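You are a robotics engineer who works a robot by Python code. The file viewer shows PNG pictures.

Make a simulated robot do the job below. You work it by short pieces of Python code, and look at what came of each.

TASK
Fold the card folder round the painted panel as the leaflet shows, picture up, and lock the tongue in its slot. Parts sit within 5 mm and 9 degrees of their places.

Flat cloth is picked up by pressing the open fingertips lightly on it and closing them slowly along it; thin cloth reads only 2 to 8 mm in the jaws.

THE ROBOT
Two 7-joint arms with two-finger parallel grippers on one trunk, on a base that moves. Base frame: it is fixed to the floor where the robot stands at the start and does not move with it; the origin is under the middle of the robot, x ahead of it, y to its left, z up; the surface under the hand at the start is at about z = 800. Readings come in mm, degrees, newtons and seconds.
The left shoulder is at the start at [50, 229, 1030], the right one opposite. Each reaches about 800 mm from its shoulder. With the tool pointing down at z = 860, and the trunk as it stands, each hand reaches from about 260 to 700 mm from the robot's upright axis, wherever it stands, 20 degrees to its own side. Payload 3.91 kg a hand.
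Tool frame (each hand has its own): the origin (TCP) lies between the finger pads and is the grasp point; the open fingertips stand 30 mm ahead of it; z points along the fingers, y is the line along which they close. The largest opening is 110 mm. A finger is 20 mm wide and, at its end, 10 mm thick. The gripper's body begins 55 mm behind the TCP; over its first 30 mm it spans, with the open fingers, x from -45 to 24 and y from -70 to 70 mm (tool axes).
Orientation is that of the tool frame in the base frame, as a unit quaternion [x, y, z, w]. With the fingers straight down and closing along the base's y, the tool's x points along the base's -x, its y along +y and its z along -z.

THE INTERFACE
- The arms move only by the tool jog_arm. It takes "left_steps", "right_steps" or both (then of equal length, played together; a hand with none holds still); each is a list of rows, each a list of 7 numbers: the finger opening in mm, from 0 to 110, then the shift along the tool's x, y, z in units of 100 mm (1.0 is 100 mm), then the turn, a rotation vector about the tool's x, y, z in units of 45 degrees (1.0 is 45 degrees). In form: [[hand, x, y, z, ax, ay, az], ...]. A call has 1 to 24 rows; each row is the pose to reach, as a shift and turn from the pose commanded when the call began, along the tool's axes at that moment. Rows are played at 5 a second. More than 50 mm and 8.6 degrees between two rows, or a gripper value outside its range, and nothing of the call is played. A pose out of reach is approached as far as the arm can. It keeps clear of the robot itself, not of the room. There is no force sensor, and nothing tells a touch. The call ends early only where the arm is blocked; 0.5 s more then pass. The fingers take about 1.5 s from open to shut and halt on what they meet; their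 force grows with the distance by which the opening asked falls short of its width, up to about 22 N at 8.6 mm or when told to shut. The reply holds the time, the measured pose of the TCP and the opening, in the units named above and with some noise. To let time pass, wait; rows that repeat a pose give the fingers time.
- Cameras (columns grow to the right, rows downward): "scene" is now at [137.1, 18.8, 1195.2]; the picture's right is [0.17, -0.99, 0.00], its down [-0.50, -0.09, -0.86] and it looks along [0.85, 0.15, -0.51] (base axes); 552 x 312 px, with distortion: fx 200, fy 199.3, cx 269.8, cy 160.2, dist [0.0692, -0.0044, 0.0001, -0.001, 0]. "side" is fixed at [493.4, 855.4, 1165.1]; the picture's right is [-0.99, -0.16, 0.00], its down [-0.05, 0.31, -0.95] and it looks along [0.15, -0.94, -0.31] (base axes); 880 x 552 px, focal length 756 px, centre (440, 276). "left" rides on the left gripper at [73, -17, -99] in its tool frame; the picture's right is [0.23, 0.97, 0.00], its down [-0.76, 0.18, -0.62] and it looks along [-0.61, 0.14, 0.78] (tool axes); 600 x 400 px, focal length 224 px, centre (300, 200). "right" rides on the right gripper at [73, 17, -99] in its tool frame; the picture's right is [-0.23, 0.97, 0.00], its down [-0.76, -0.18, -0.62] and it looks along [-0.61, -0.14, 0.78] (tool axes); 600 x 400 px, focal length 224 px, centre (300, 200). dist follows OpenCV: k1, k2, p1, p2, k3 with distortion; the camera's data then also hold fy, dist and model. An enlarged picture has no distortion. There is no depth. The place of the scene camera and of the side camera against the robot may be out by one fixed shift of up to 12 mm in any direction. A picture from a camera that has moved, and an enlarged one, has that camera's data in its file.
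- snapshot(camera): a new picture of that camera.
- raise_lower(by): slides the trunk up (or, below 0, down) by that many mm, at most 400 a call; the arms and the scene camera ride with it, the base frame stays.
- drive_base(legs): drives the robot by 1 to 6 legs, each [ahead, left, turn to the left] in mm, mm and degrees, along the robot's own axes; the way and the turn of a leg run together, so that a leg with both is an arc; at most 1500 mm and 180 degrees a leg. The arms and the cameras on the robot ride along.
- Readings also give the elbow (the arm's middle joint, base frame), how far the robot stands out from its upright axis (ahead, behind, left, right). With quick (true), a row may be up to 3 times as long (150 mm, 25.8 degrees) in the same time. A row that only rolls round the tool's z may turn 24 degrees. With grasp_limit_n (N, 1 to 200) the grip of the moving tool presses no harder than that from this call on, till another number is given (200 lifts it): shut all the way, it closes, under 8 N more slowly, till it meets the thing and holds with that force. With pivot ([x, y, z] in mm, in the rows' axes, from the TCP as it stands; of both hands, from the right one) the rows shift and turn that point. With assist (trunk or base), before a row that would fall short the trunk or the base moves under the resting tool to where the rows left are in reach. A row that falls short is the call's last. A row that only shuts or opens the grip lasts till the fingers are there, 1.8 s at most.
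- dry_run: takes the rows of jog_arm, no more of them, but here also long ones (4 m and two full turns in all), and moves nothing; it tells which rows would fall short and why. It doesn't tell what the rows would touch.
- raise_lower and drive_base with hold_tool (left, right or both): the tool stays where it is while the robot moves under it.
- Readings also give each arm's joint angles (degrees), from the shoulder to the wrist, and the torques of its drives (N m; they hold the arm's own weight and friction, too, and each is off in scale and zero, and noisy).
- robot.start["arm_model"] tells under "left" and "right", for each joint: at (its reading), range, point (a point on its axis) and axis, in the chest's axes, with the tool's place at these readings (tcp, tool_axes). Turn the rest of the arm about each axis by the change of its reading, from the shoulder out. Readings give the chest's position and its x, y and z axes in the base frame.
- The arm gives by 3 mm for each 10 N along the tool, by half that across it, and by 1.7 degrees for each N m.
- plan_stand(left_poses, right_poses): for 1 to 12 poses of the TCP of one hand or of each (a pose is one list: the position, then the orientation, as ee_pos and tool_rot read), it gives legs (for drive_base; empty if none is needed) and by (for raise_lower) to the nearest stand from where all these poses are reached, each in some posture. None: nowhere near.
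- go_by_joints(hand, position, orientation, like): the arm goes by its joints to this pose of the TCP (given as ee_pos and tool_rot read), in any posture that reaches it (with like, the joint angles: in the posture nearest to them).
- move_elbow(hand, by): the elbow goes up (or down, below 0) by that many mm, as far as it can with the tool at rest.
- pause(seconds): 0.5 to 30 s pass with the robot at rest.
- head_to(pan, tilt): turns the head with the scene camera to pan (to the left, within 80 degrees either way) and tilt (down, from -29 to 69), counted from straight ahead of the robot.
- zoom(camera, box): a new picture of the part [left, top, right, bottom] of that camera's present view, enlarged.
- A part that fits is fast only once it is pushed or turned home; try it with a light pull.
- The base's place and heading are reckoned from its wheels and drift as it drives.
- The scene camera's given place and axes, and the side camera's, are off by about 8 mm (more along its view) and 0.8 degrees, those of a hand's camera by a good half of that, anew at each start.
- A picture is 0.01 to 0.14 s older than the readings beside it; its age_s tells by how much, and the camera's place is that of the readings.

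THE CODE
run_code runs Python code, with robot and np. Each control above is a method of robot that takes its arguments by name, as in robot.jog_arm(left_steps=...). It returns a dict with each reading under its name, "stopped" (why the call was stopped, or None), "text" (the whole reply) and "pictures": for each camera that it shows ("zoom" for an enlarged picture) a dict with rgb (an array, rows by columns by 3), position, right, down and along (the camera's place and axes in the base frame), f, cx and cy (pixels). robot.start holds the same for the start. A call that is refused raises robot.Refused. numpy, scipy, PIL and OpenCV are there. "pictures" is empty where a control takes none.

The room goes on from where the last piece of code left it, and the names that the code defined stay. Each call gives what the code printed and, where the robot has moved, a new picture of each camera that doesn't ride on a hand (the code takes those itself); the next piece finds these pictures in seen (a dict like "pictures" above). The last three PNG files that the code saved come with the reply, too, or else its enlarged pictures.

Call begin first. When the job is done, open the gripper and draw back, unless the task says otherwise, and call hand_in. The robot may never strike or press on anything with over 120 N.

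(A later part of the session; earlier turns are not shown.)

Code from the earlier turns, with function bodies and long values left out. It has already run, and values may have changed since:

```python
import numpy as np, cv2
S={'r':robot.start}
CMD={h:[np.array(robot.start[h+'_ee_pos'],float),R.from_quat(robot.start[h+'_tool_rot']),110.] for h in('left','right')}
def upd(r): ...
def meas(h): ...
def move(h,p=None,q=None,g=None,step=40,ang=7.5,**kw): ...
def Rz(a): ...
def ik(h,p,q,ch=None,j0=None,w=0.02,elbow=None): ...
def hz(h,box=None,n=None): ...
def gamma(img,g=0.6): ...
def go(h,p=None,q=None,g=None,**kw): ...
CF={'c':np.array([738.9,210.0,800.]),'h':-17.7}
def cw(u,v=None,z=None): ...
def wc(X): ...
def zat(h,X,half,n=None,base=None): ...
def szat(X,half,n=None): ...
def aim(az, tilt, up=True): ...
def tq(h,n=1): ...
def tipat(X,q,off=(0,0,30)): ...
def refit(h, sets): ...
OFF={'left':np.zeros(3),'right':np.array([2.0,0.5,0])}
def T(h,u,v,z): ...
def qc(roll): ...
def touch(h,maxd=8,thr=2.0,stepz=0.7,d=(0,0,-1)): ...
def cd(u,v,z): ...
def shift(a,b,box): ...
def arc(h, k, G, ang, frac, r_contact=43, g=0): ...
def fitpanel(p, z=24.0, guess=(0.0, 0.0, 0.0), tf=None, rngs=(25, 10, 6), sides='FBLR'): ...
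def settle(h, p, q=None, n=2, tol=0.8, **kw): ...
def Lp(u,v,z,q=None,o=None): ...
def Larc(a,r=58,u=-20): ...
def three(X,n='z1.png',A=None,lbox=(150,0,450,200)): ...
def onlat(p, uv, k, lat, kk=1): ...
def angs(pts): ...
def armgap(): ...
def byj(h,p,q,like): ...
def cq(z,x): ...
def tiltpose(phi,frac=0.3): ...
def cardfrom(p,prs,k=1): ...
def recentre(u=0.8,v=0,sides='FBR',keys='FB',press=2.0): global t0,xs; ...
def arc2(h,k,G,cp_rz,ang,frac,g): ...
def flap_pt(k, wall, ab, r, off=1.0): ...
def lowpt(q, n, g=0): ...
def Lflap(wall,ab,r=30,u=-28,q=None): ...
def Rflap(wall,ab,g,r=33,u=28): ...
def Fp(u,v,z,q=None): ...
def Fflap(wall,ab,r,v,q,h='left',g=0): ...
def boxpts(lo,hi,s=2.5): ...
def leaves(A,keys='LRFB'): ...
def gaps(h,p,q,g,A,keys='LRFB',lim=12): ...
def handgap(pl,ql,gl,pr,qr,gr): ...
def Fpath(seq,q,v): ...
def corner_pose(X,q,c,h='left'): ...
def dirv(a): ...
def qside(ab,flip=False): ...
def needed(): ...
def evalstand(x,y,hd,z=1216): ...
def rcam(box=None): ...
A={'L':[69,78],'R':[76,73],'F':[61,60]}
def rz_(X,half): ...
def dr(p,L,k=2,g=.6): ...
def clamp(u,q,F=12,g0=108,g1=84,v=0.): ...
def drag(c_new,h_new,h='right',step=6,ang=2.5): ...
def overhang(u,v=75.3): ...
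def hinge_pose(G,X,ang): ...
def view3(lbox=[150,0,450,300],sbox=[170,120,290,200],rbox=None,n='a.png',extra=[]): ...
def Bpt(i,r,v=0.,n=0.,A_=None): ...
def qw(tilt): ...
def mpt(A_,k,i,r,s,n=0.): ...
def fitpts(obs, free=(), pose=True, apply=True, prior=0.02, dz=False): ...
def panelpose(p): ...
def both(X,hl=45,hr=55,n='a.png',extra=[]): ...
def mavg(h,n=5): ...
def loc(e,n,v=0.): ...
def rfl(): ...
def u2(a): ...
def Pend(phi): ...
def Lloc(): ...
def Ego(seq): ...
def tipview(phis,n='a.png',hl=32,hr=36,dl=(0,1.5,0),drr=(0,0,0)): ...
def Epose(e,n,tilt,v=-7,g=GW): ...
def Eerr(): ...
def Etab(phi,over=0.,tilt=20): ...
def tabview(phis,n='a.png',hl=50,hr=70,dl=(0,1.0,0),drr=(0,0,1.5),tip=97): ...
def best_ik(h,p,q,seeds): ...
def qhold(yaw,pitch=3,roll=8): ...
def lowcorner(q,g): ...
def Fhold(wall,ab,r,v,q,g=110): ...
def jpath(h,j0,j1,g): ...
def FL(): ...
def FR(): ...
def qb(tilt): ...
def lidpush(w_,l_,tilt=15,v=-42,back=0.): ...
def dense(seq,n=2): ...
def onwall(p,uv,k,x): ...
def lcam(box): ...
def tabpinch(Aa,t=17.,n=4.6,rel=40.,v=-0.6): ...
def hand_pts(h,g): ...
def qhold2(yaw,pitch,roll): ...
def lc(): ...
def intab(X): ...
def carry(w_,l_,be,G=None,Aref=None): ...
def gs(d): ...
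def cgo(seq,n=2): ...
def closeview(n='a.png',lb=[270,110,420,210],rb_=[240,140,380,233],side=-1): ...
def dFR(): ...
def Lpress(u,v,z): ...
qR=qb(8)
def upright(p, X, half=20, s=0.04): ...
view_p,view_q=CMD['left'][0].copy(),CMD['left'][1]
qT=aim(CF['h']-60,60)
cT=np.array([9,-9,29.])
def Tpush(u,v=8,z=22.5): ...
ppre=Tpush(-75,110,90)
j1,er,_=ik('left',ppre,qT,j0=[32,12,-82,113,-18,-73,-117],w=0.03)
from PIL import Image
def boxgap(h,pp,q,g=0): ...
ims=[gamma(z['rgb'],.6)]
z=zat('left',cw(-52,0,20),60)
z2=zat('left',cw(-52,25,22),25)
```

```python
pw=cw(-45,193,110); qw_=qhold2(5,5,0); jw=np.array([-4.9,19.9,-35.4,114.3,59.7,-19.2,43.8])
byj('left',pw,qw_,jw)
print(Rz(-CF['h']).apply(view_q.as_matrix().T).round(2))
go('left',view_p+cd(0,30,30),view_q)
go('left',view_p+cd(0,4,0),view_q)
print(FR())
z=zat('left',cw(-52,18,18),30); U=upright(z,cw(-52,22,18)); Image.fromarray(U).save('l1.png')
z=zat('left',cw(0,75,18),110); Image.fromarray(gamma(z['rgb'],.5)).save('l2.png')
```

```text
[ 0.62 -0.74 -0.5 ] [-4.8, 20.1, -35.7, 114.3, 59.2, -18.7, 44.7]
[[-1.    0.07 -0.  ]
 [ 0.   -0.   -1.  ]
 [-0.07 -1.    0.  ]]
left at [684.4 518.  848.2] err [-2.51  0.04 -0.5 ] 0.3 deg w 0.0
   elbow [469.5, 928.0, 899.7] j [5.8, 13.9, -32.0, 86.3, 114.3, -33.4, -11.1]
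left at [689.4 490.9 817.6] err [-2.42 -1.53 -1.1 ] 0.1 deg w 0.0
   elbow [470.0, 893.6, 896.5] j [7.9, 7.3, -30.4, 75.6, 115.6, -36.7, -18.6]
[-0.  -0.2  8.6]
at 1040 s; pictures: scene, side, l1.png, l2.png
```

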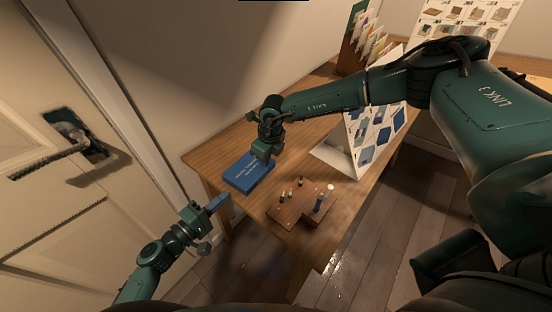

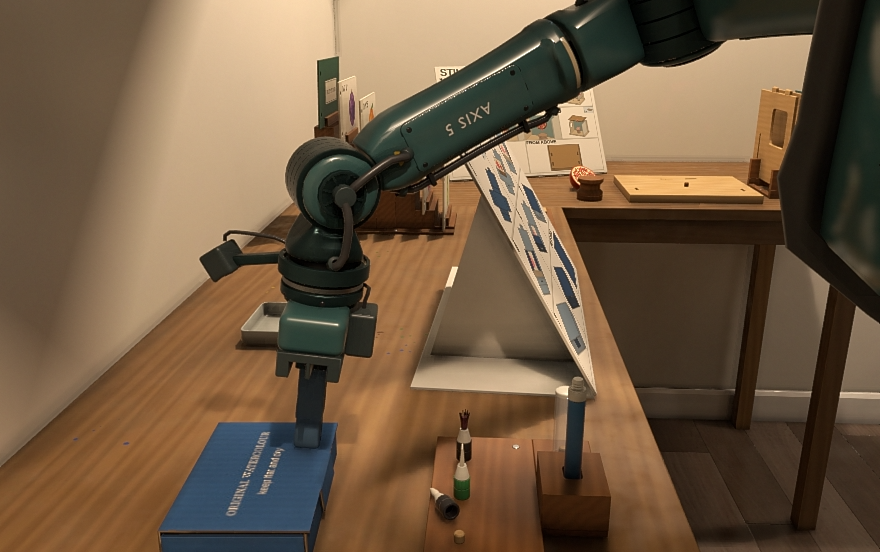

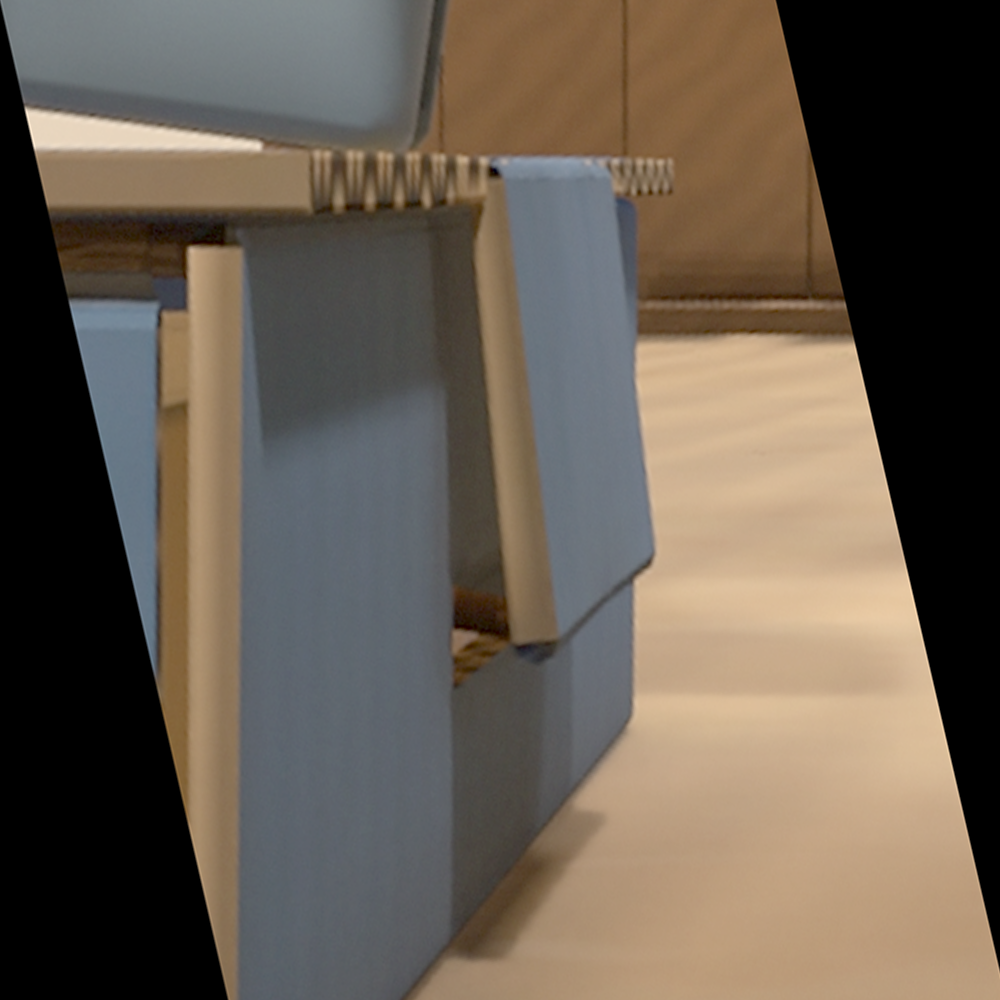

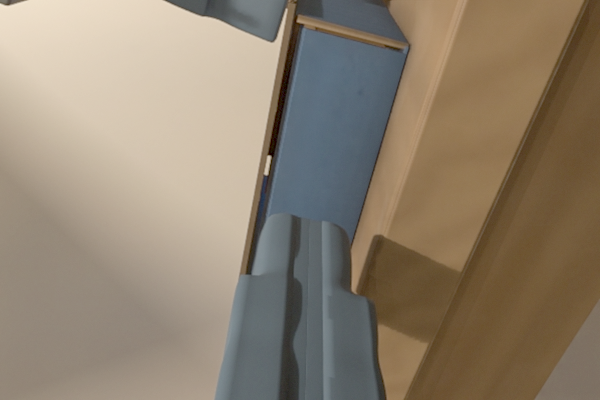

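```python
def tabview():
    z=zat('left',cw(-52,18,18),30); return upright(z,cw(-52,22,18))
ims=[]
for i in range(4):
    move('right',CMD['right'][0]+np.array([0,0,1.0]),verbose=False)
    F=FR(); print(wc(meas('right')[0]).round(1),F)
    ims.append(tabview()[100:760,300:760])
    if F[2]<3: break
Image.fromarray(np.hstack(ims)).save('l1.png')
```

```text
[-34.8 -41.6  64.5] [ 1.3 -0.2  5.9]
[-34.9 -41.6  64.6] [ 1.7 -0.2  4.3]
[-35.  -39.4  64. ] [ 1.8 -0.2  2.6]
at 1044 s; pictures: scene, side, l1.png
```

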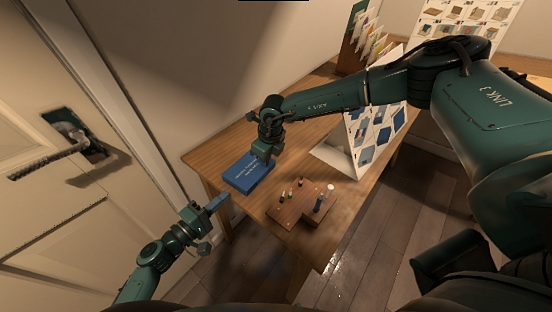

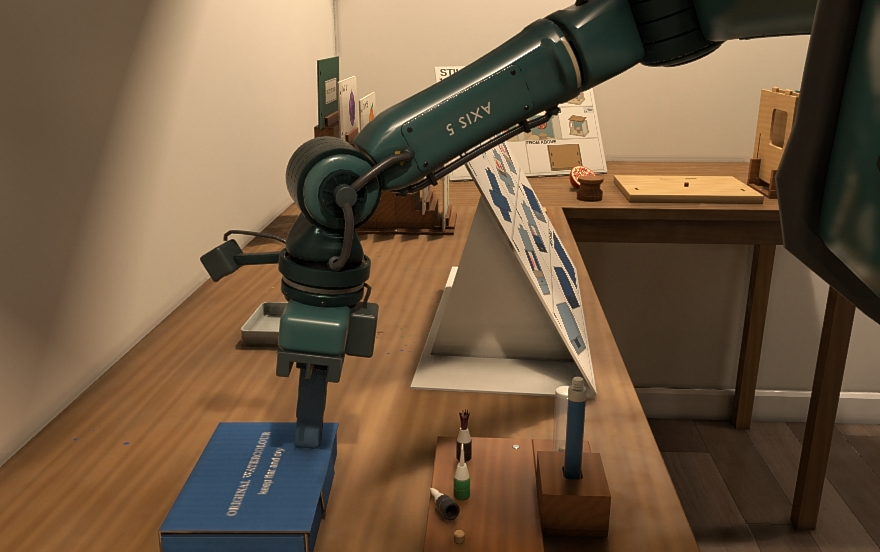

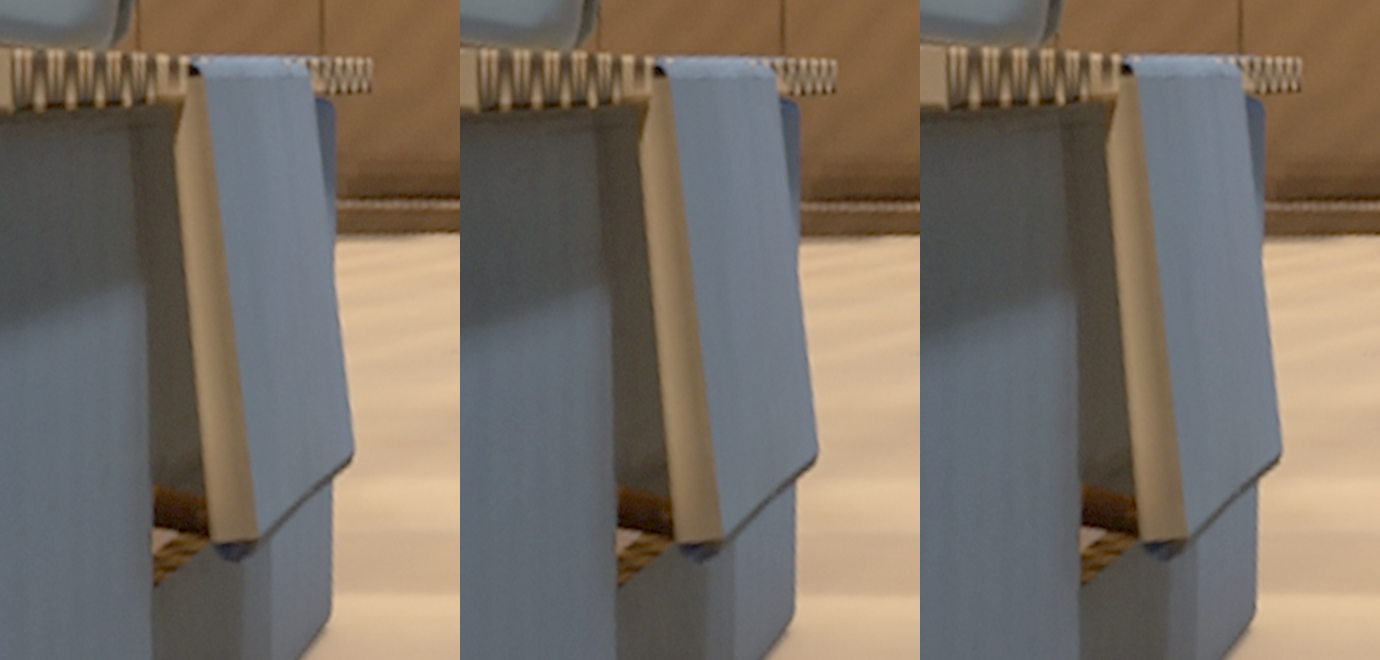

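```python
ims=[]
for i in range(4):
    move('right',CMD['right'][0]+np.array([0,0,0.7]),verbose=False)
    F=FR(); print(wc(meas('right')[0]).round(1),F)
    ims.append(tabview()[60:760,300:760])
Image.fromarray(np.hstack(ims)).save('l1.png')
```

```text
[-35.  -39.3  63.9] [ 0.5 -0.7  3.5]
[-35.2 -38.9  64. ] [ 1.2 -1.   1.2]
[-34.5 -39.1  63.9] [ 0.6  0.4 -0.3]
[-35.8 -40.5  64.4] [ 0.4  0.3 -0.1]
at 1050 s; pictures: scene, side, l1.png
```

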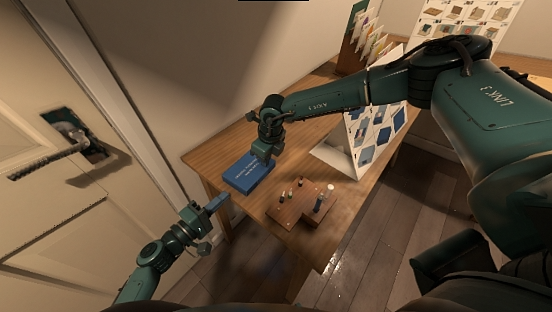

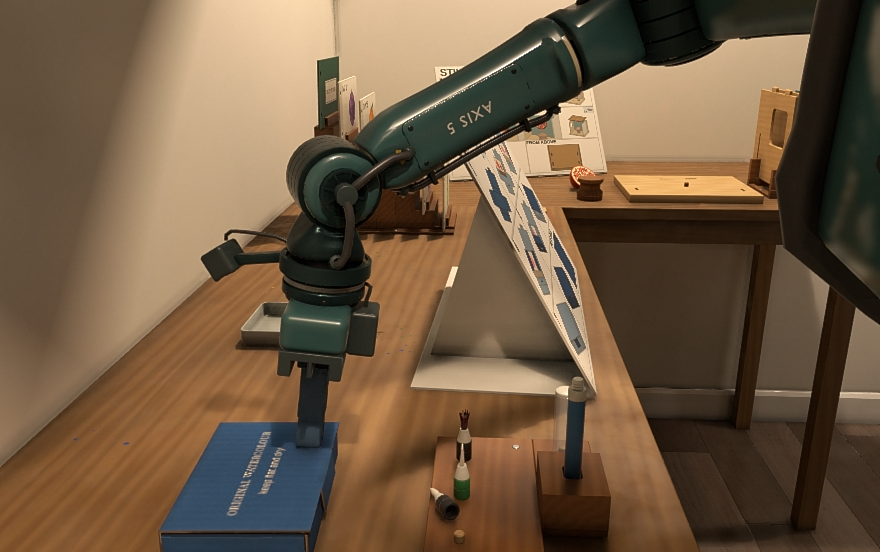

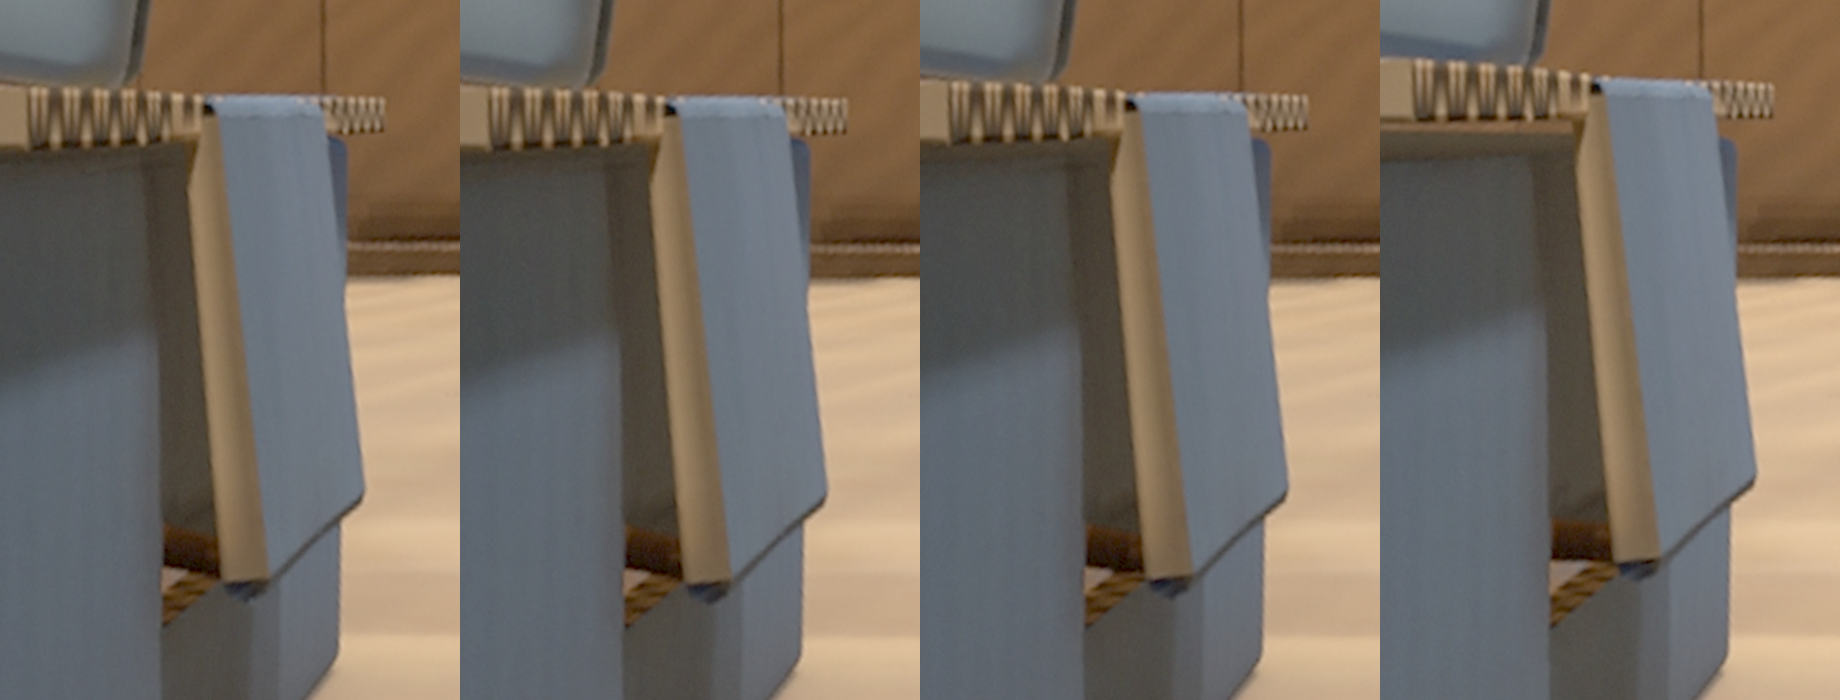

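```python
ims=[]
for i in range(3):
    move('right',CMD['right'][0]+np.array([0,0,0.6]),verbose=False)
    F=FR(); print(wc(meas('right')[0]).round(1),F)
    ims.append(tabview()[20:760,300:760])
Image.fromarray(np.hstack(ims)).save('l1.png')
```

```text
[-35.8 -40.5  64.4] [0.2 0.6 0.5]
[-35.9 -40.   66.1] [ 0.3  0.5 -0.4]
[-36.8 -39.9  67.3] [ 0.6  0.2 -1. ]
at 1054 s; pictures: scene, side, l1.png
```

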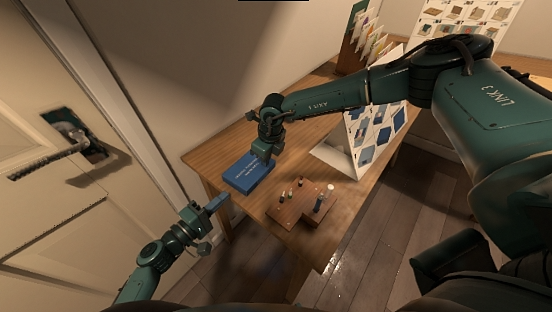

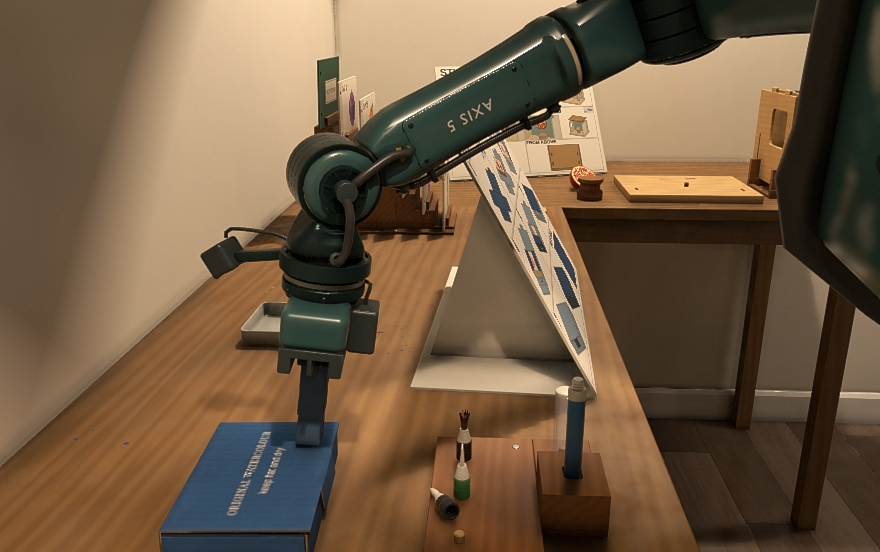

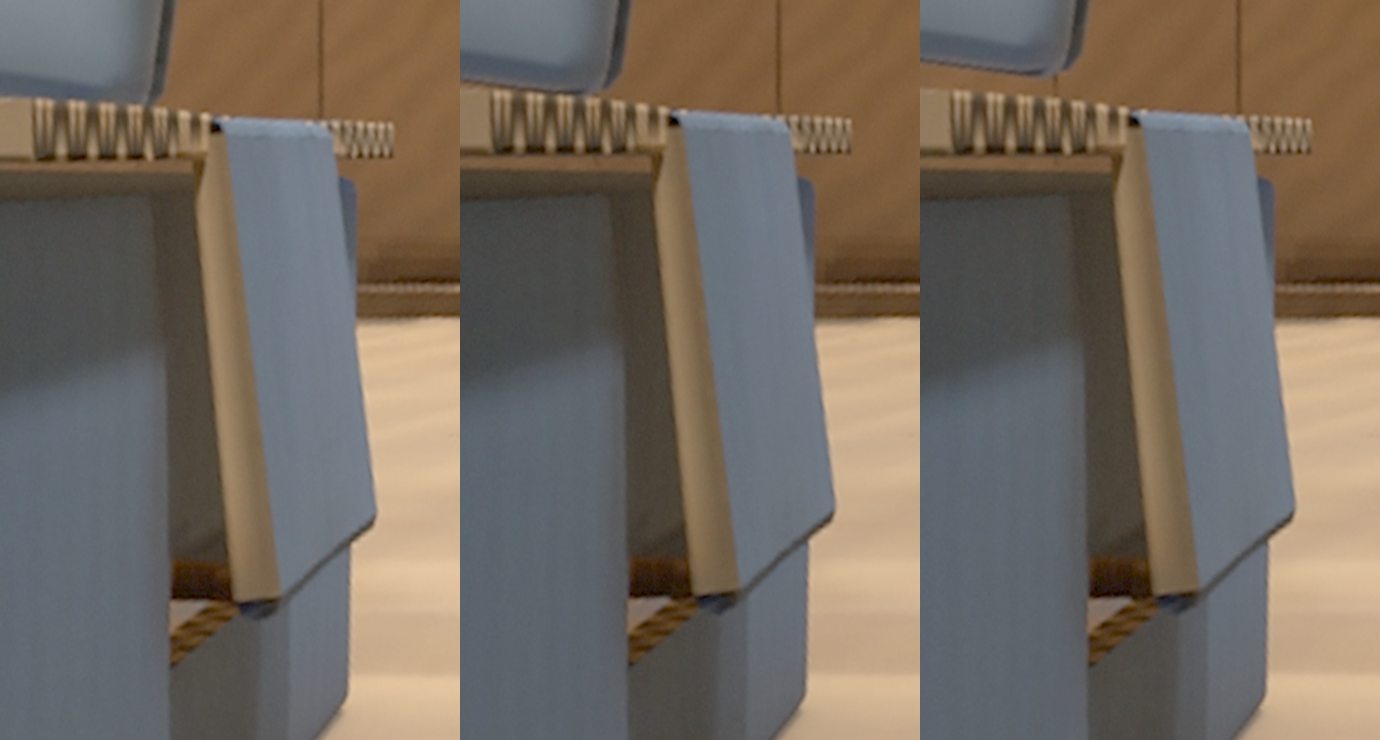

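```python
move('right',CMD['right'][0]+np.array([0,0,1.0]),verbose=False)
ims=[tabview()[20:760,300:760]]
for i in range(2):
    upd(robot.pause(seconds=15)); ims.append(tabview()[20:760,300:760])
Image.fromarray(np.hstack(ims)).save('l1.png')
z=szat(cw(-52,18,15),30); Image.fromarray(gamma(z['rgb'],.5)).save('l2.png')
```

```text
at 1085 s; pictures: scene, side, l1.png, l2.png
```

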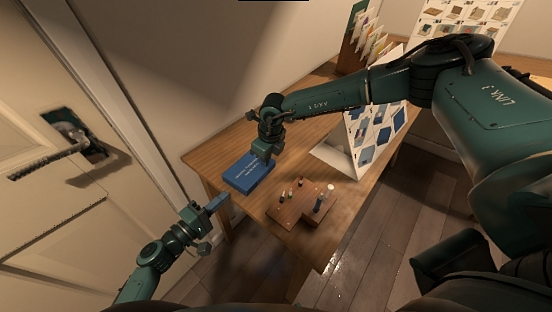

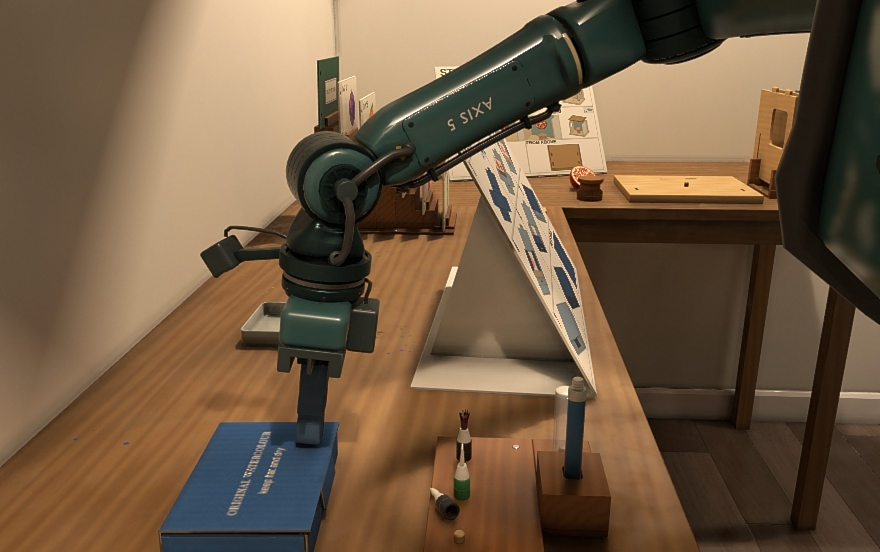

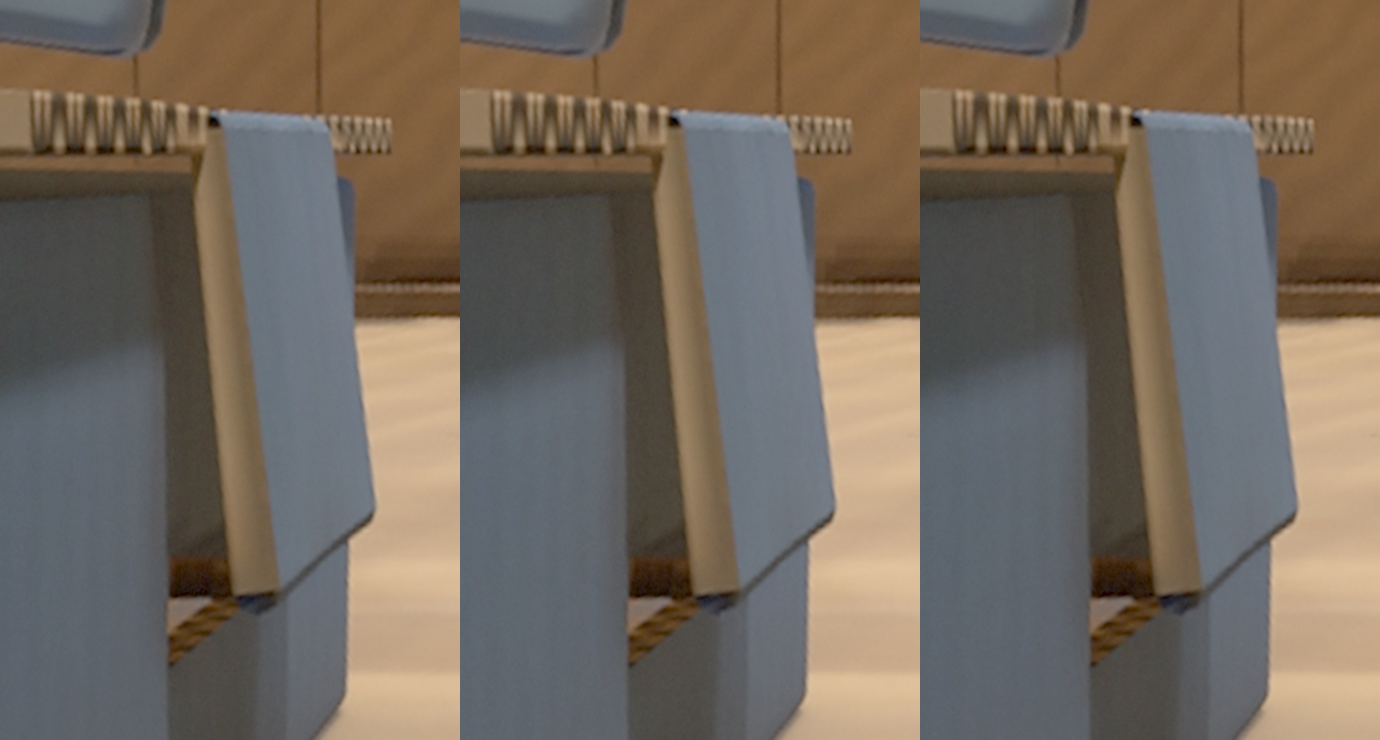

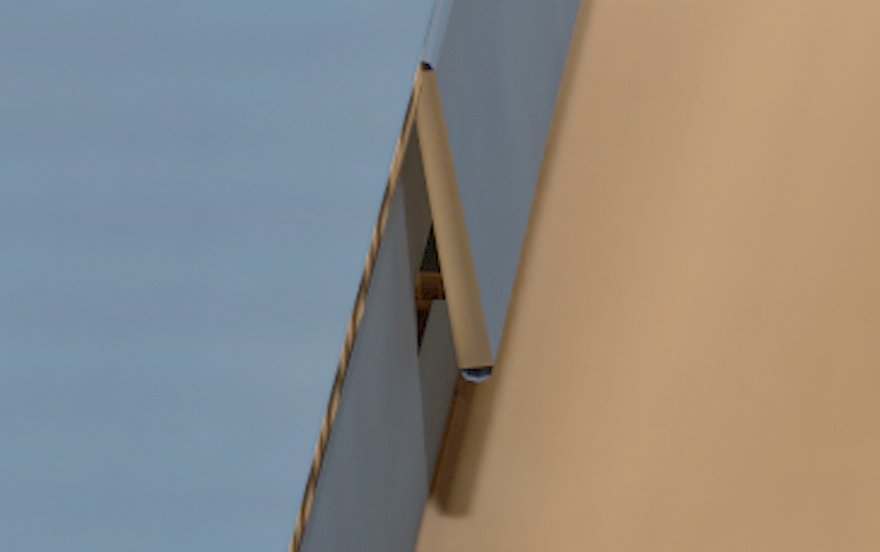

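```python
go('right',CMD['right'][0]+cd(0,0,25))
go('right',cw(-10,0,170),qR)
p=hz('right'); Image.fromarray(gamma(p['rgb'],.6)).save('l0.png')
z=zat('right',cw(0,0,33),130); Image.fromarray(gamma(z['rgb'],.6)).save('l1.png'); zR=z
```

```text
right at [683.3 310.9 892.5] err [-0.9  -0.58  1.21] 0.2 deg w 0.0
   elbow [405.0, 191.7, 1193.3] j [90.9, 42.1, -113.0, 91.2, -92.3, 60.2, 18.8]
right at [701.3 354.3 971.4] err [-0.59 -1.42  1.7 ] 0.2 deg w 0.0
   elbow [423.0, 203.3, 1232.6] j [98.1, 37.8, -108.9, 93.5, -87.4, 68.5, 23.7]
at 1086 s; pictures: scene, side, l0.png, l1.png
```

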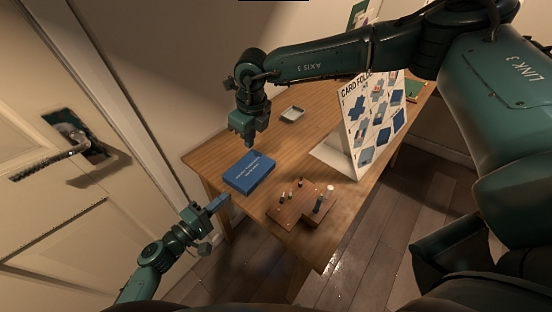

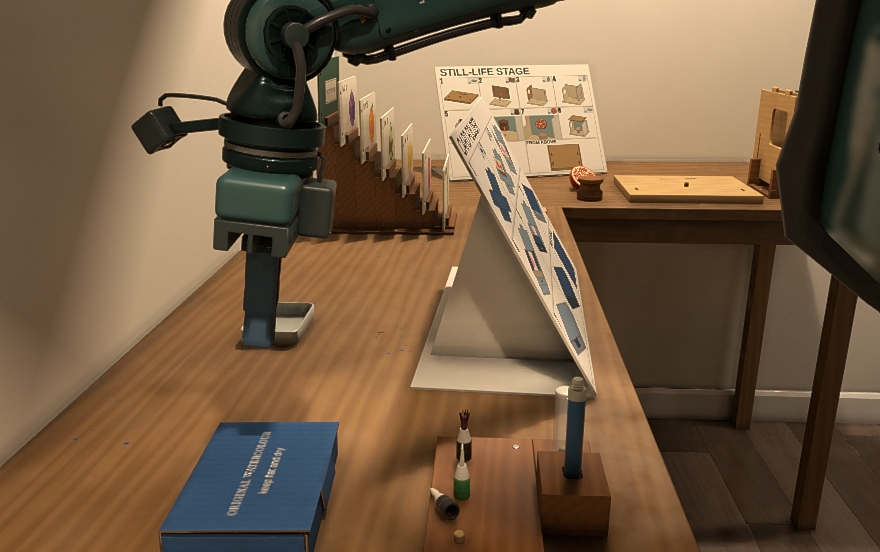

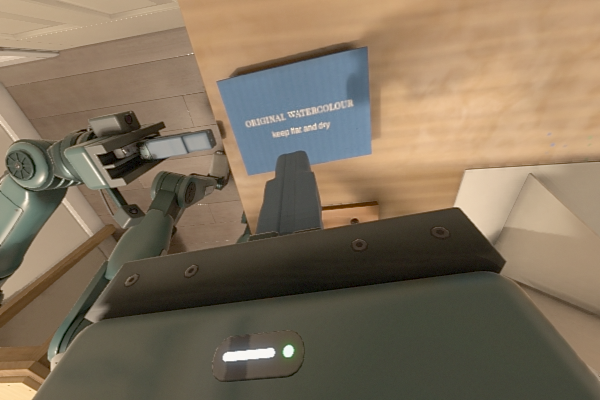

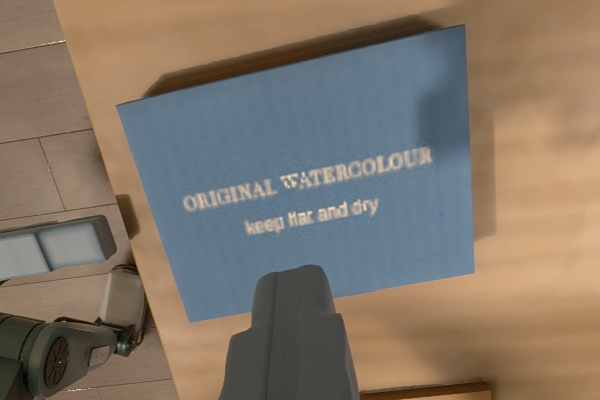

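```python
def backp(p,uv,z):
    d=p['along']*1.0+np.array(p['right'])*(uv[0]+.5-p['cx'])/p['f']+np.array(p['down'])*(uv[1]+.5-p['cy'])/p['f']
    o=np.array(p['position'],float); return o+d*((z-o[2])/d[2])
zR={k:(np.array(v) if isinstance(v,(list,tuple)) else v) for k,v in zR.items()}
cs=[backp(zR,uv,CF['c'][2]+z_) for uv,z_ in [((116.5,105),33),((465,25),33),((473,273),34.3),((189,321.5),34.3)]]
for c in cs: print(wc(c).round(1))
print(CF,OFF,T,A)
```

```text
[57.  69.6 33. ]
[ 52.1 -80.8  33. ]
[-53.1 -76.8  34.3]
[-48.   73.2  34.3]
{'c': array([711.72, 357.61, 799.7 ]), 'h': np.float64(10.884708555555582)} {'left': array([0., 0., 0.]), 'right': array([1. , 0.5, 0. ])} <function T at 0x7fd341d41120> {'L': [89, 91], 'R': [88, 92], 'F': [90, 89], 'B': [91, 89.3, 84, 104]}
at 1086 s; pictures: none, as the robot has not moved
```

```python
CF['c']=CF['c']+cd(1.8,-3.9,0); CF['h']-=1.9
qR=qb(0); 
qT=aim(CF['h']-60,60); ppre=cw(-97.6,131.15,96.7)
pR=tipat(cw(40,6,33.3),qR)+OFF['right']
print(handgap(Tpush(-54),qT,0,pR,qR,0))
go('right',pR+cd(0,0,30),qR)
settle('right',pR+cd(0,0,3),qR)
t0=touch('right',maxd=10,thr=9.0,stepz=0.9)
print(FR(), wc(meas('right')[0]))
Image.fromarray(tabview()).save('l1.png')
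```

```text
(np.float64(52.0), 'cam', 'body')
right at [750.2 366.6 894.5] err [-3.59 -0.19  1.5 ] 0.3 deg w 0.0
   elbow [484.3, 261.7, 1181.5] j [87.7, 22.1, -109.4, 68.3, -84.0, 70.1, 16.1]
right settled [-1.51 -0.01  1.3 ]
  cmd z 34.5 meas z 35.1 F [0.28 0.   0.02]
  cmd z 33.6 meas z 33.6 F [-0.21  0.1   0.69]
  cmd z 32.7 meas z 33.9 F [-0.24  0.02  0.3 ]
  cmd z 31.8 meas z 33.6 F [ 0.09 -0.33  1.81]
  cmd z 30.9 meas z 33.6 F [-0.65 -1.32  2.88]
  cmd z 30.0 meas z 33.5 F [-1.1  -0.48  4.73]
  cmd z 29.1 meas z 31.8 F [-1.4  -0.3   7.12]
  cmd z 28.2 meas z 31.7 F [-1.29 -0.29  8.53]
  cmd z 27.3 meas z 31.7 F [-0.86 -0.43  8.48]
  cmd z 26.4 meas z 33.2 F [-0.8  -1.45  9.79]
[-0.8 -1.8  9.8] [43.43  5.87 63.2 ]
at 1100 s; pictures: scene, side, l1.png
```

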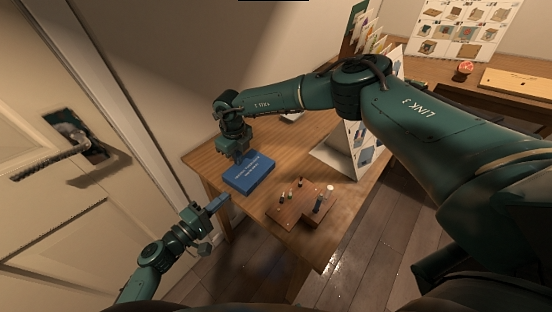

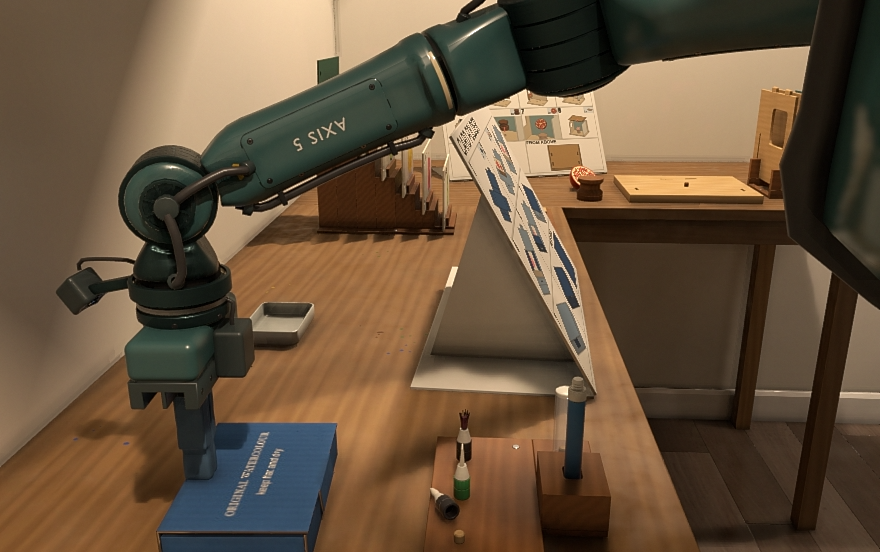

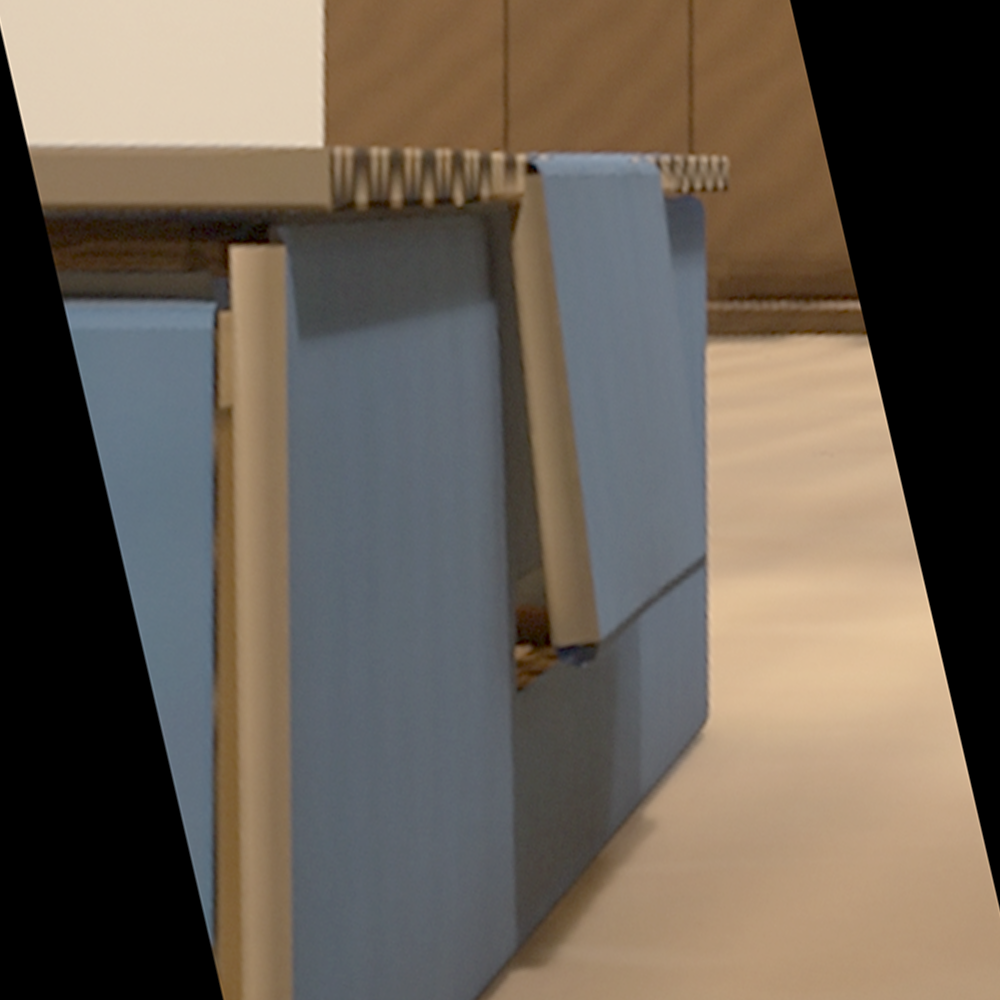

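```python
for dz in (2.5,2.5,2.5,2.5,8):
    move('right',CMD['right'][0]+np.array([0,0,dz]),verbose=False)
print(FR())
ims=[tabview()[60:760,380:840]]
hp=hand_pts('right',0)
for k,v in hp.items(): print(k,v.min(0),v.max(0))
pB=tipat(cw(66,8,6),qR)+OFF['right']
go('right',pB+cd(0,0,45),qR)
settle('right',pB+cd(0,0,33),qR)
z=szat(cw(58,8,33),50); Image.fromarray(gamma(z['rgb'],.6)).save('l2.png')
Image.fromarray(np.hstack(ims)).save('l1.png')
```

```text
[ 0.4 -0.1 -0.1]
f+ [-12.   0. -55.] [12. 20. 30.]
f- [-12. -20. -55.] [12. -0. 30.]
body [ -47.  -70. -125.] [ 25.  70. -55.]
cam [  48.   -8. -124.] [ 98.  42. -74.]
right at [779.5 372.3 880.7] err [ 0.34 -0.53  0.  ] 0.2 deg w 0.0
   elbow [506.2, 294.7, 1167.4] j [84.6, 15.3, -108.2, 55.9, -83.1, 71.0, 10.9]
right settled [-0.04 -1.47  1.1 ]
at 1106 s; pictures: scene, side, l2.png, l1.png
```

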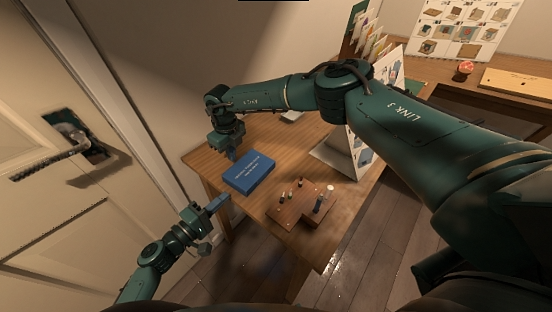

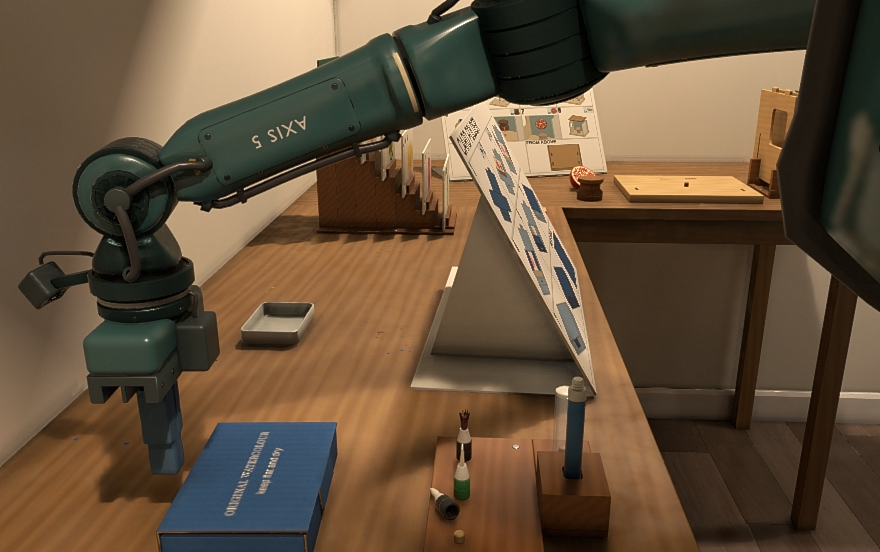

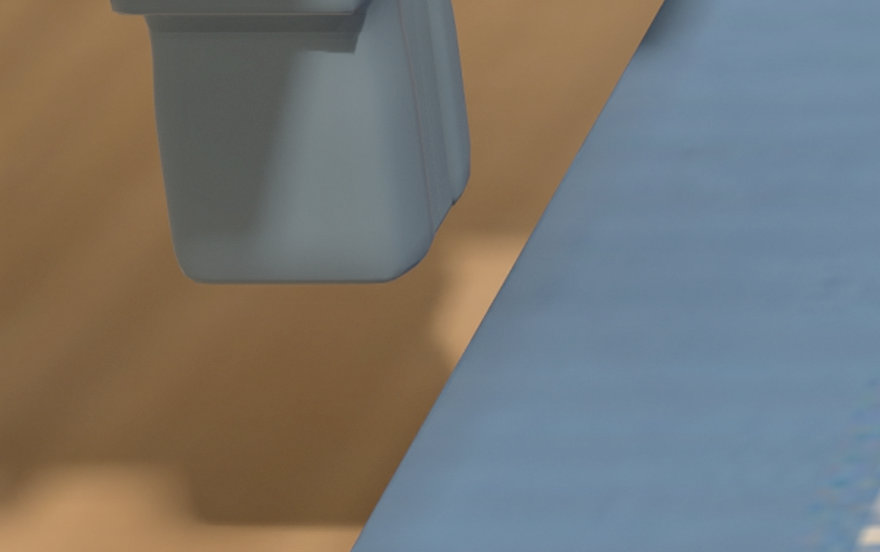

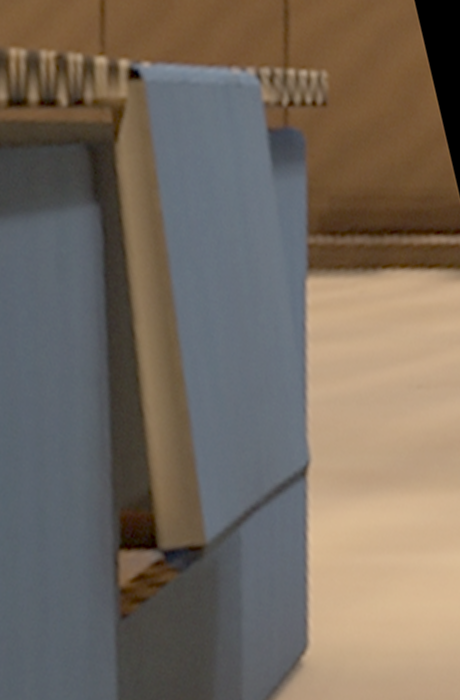

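```python
pB=tipat(cw(66,8,13),qR)+OFF['right']
settle('right',pB,qR)
settle('right',pB+cd(-2.5,0,0),qR)
t0=tq('right',3)
go('left',view_p+cd(0,30,30),view_q)
pw=cw(-45,193,110); qw_=qhold2(5,5,0)
go('left',pw,qw_)
j0=np.array(S['r']['left_joint angles'],float); j1,er,_=ik('left',ppre,qT,j0=j1,w=0.01); print(er,j1); jpath('left',j0,j1,0)
```

```text
right settled [0.46 2.83 1.6 ]
right settled [ 0.49 -0.46  0.2 ]
left at [686.  518.  847.5] err [-1.89 -0.13 -1.2 ] 0.2 deg w 0.0
   elbow [469.3, 932.9, 897.6] j [5.7, 14.1, -31.9, 86.4, 113.7, -33.3, -10.5]
left at [639.8 538.8 908.5] err [ 0.17  1.07 -1.2 ] 0.2 deg w 0.0
   elbow [464.0, 994.1, 911.3] j [0.9, 25.2, -40.3, 112.7, 64.0, -15.5, 45.9]
1.5505255846321628e-05 [  33.42   13.86  -82.21  113.52  -15.9   -70.45 -117.57]
  0.00 tcp [-44. 194. 109.] xmax 672 zmin 44 vmin 163 elbow [464. 993. 912.]
  0.17 tcp [-88. 168.  99.] xmax 660 zmin 43 vmin 136 elbow [484. 974. 911.]
  0.33 tcp [-117.  153.   84.] xmax 646 zmin 20 vmin 120 elbow [505. 954. 912.]
  0.50 tcp [-130.  144.   72.] xmax 632 zmin 19 vmin 111 elbow [525. 935. 916.]
  0.67 tcp [-127.  138.   67.] xmax 649 zmin 40 vmin 107 elbow [545. 916. 923.]
  0.83 tcp [-114.  134.   74.] xmax 654 zmin 45 vmin 103 elbow [564. 898. 932.]
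  1.00 tcp [-98. 131.  97.] xmax 630 zmin 73 vmin 99 elbow [583. 880. 944.]
at 1112 s; pictures: scene, side
```

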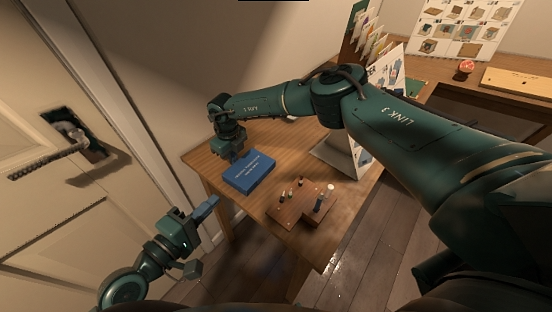

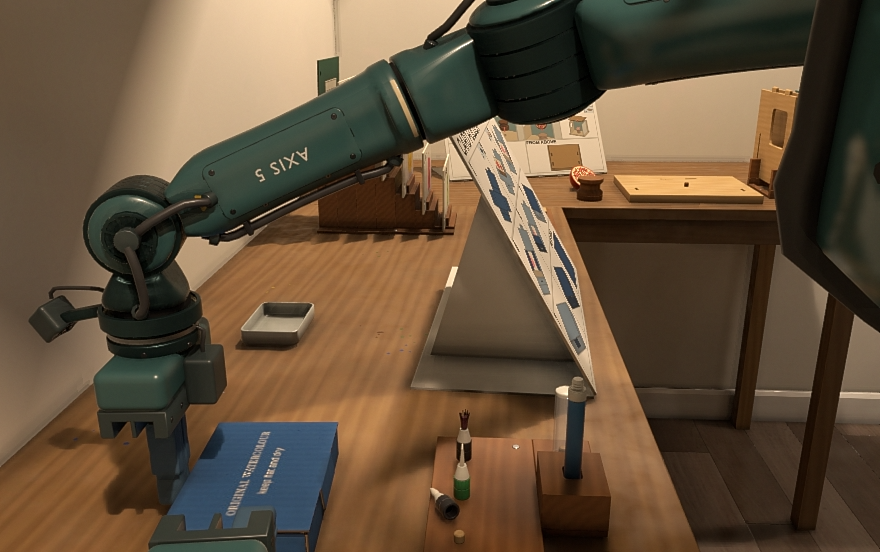

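```python
byj('left',ppre,qT,j1)
go('left',Tpush(-68,30,45),qT)
settle('left',Tpush(-62,8,22),qT)
tl0=tq('left',3); t0=tq('right',3)
z=zat('left',cw(-54,0,20),60); ims=[gamma(z['rgb'],.6)]
for i in range(14):
    move('left',CMD['left'][0]+cd(0.9,0,0),verbose=False)
    tip=wc(meas('left')[0]+meas('left')[1].apply(cT))
    F=FL(); print(tip.round(1),F,FR())
    if F[0]<-3.5: break
z=zat('left',cw(-54,0,20),60); ims.append(gamma(z['rgb'],.6)); Image.fromarray(np.hstack(ims)).save('l1.png')
z2=zat('left',cw(-54,25,22),25); Image.fromarray(gamma(z2['rgb'],.5)).save('l2.png')
```

```text
[ 0.07 -0.22 -0.6 ] [34.0, 14.0, -83.0, 113.3, -16.1, -70.5, -116.5]
left at [619.3 389.6 851.5] err [ 2.56 -0.89  0.09] 0.2 deg w 0.0
   elbow [572.7, 813.6, 948.2] j [36.1, 1.8, -83.0, 89.6, -16.8, -59.4, -113.4]
left settled [ 0.9   0.5  -2.09]
[-61.5   7.3  23.1] [ 0.1 -0.  -0.1] [-0.1  0.   0.6]
[-61.6   7.3  23. ] [-0.1  0.2 -0. ] [-0.1 -0.1  0.6]
[-59.9   7.3  22.7] [-0.1  0.2  0. ] [0.1 0.3 0.3]
[-59.6   7.9  22.9] [-0.2  0.3  0.1] [ 0.1 -0.   0.5]
[-58.2   8.   23.9] [-0.1  0.2 -0.1] [-0.1 -0.2  0.8]
[-58.2   6.8  23.7] [-0.3  0.9  0.3] [-0.1 -0.1  0.7]
[-56.1   8.6  23.6] [-0.2  0.3 -0.1] [0.1 0.1 0.5]
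[-54.2   7.   24.3] [-0.6  0.5  0.1] [-0.1 -0.   0.6]
[-54.1   7.1  24.3] [-0.5  0.2 -0. ] [-0.1 -0.   0.4]
[-55.1   7.6  23.2] [-0.8  0.5  0.1] [0.  0.1 0.2]
[-52.8   6.7  23.9] [-2.1  1.3  0.2] [ 1.9 -0.3  0.2]
[-52.5   7.1  23.9] [-2.5 -0.3 -0.5] [2.2 0.3 0.3]
[-51.5   8.5  24.1] [-4.   1.6  0.5] [ 3.4 -0.2 -0.3]
at 1153 s; pictures: scene, side, l1.png, l2.png
```

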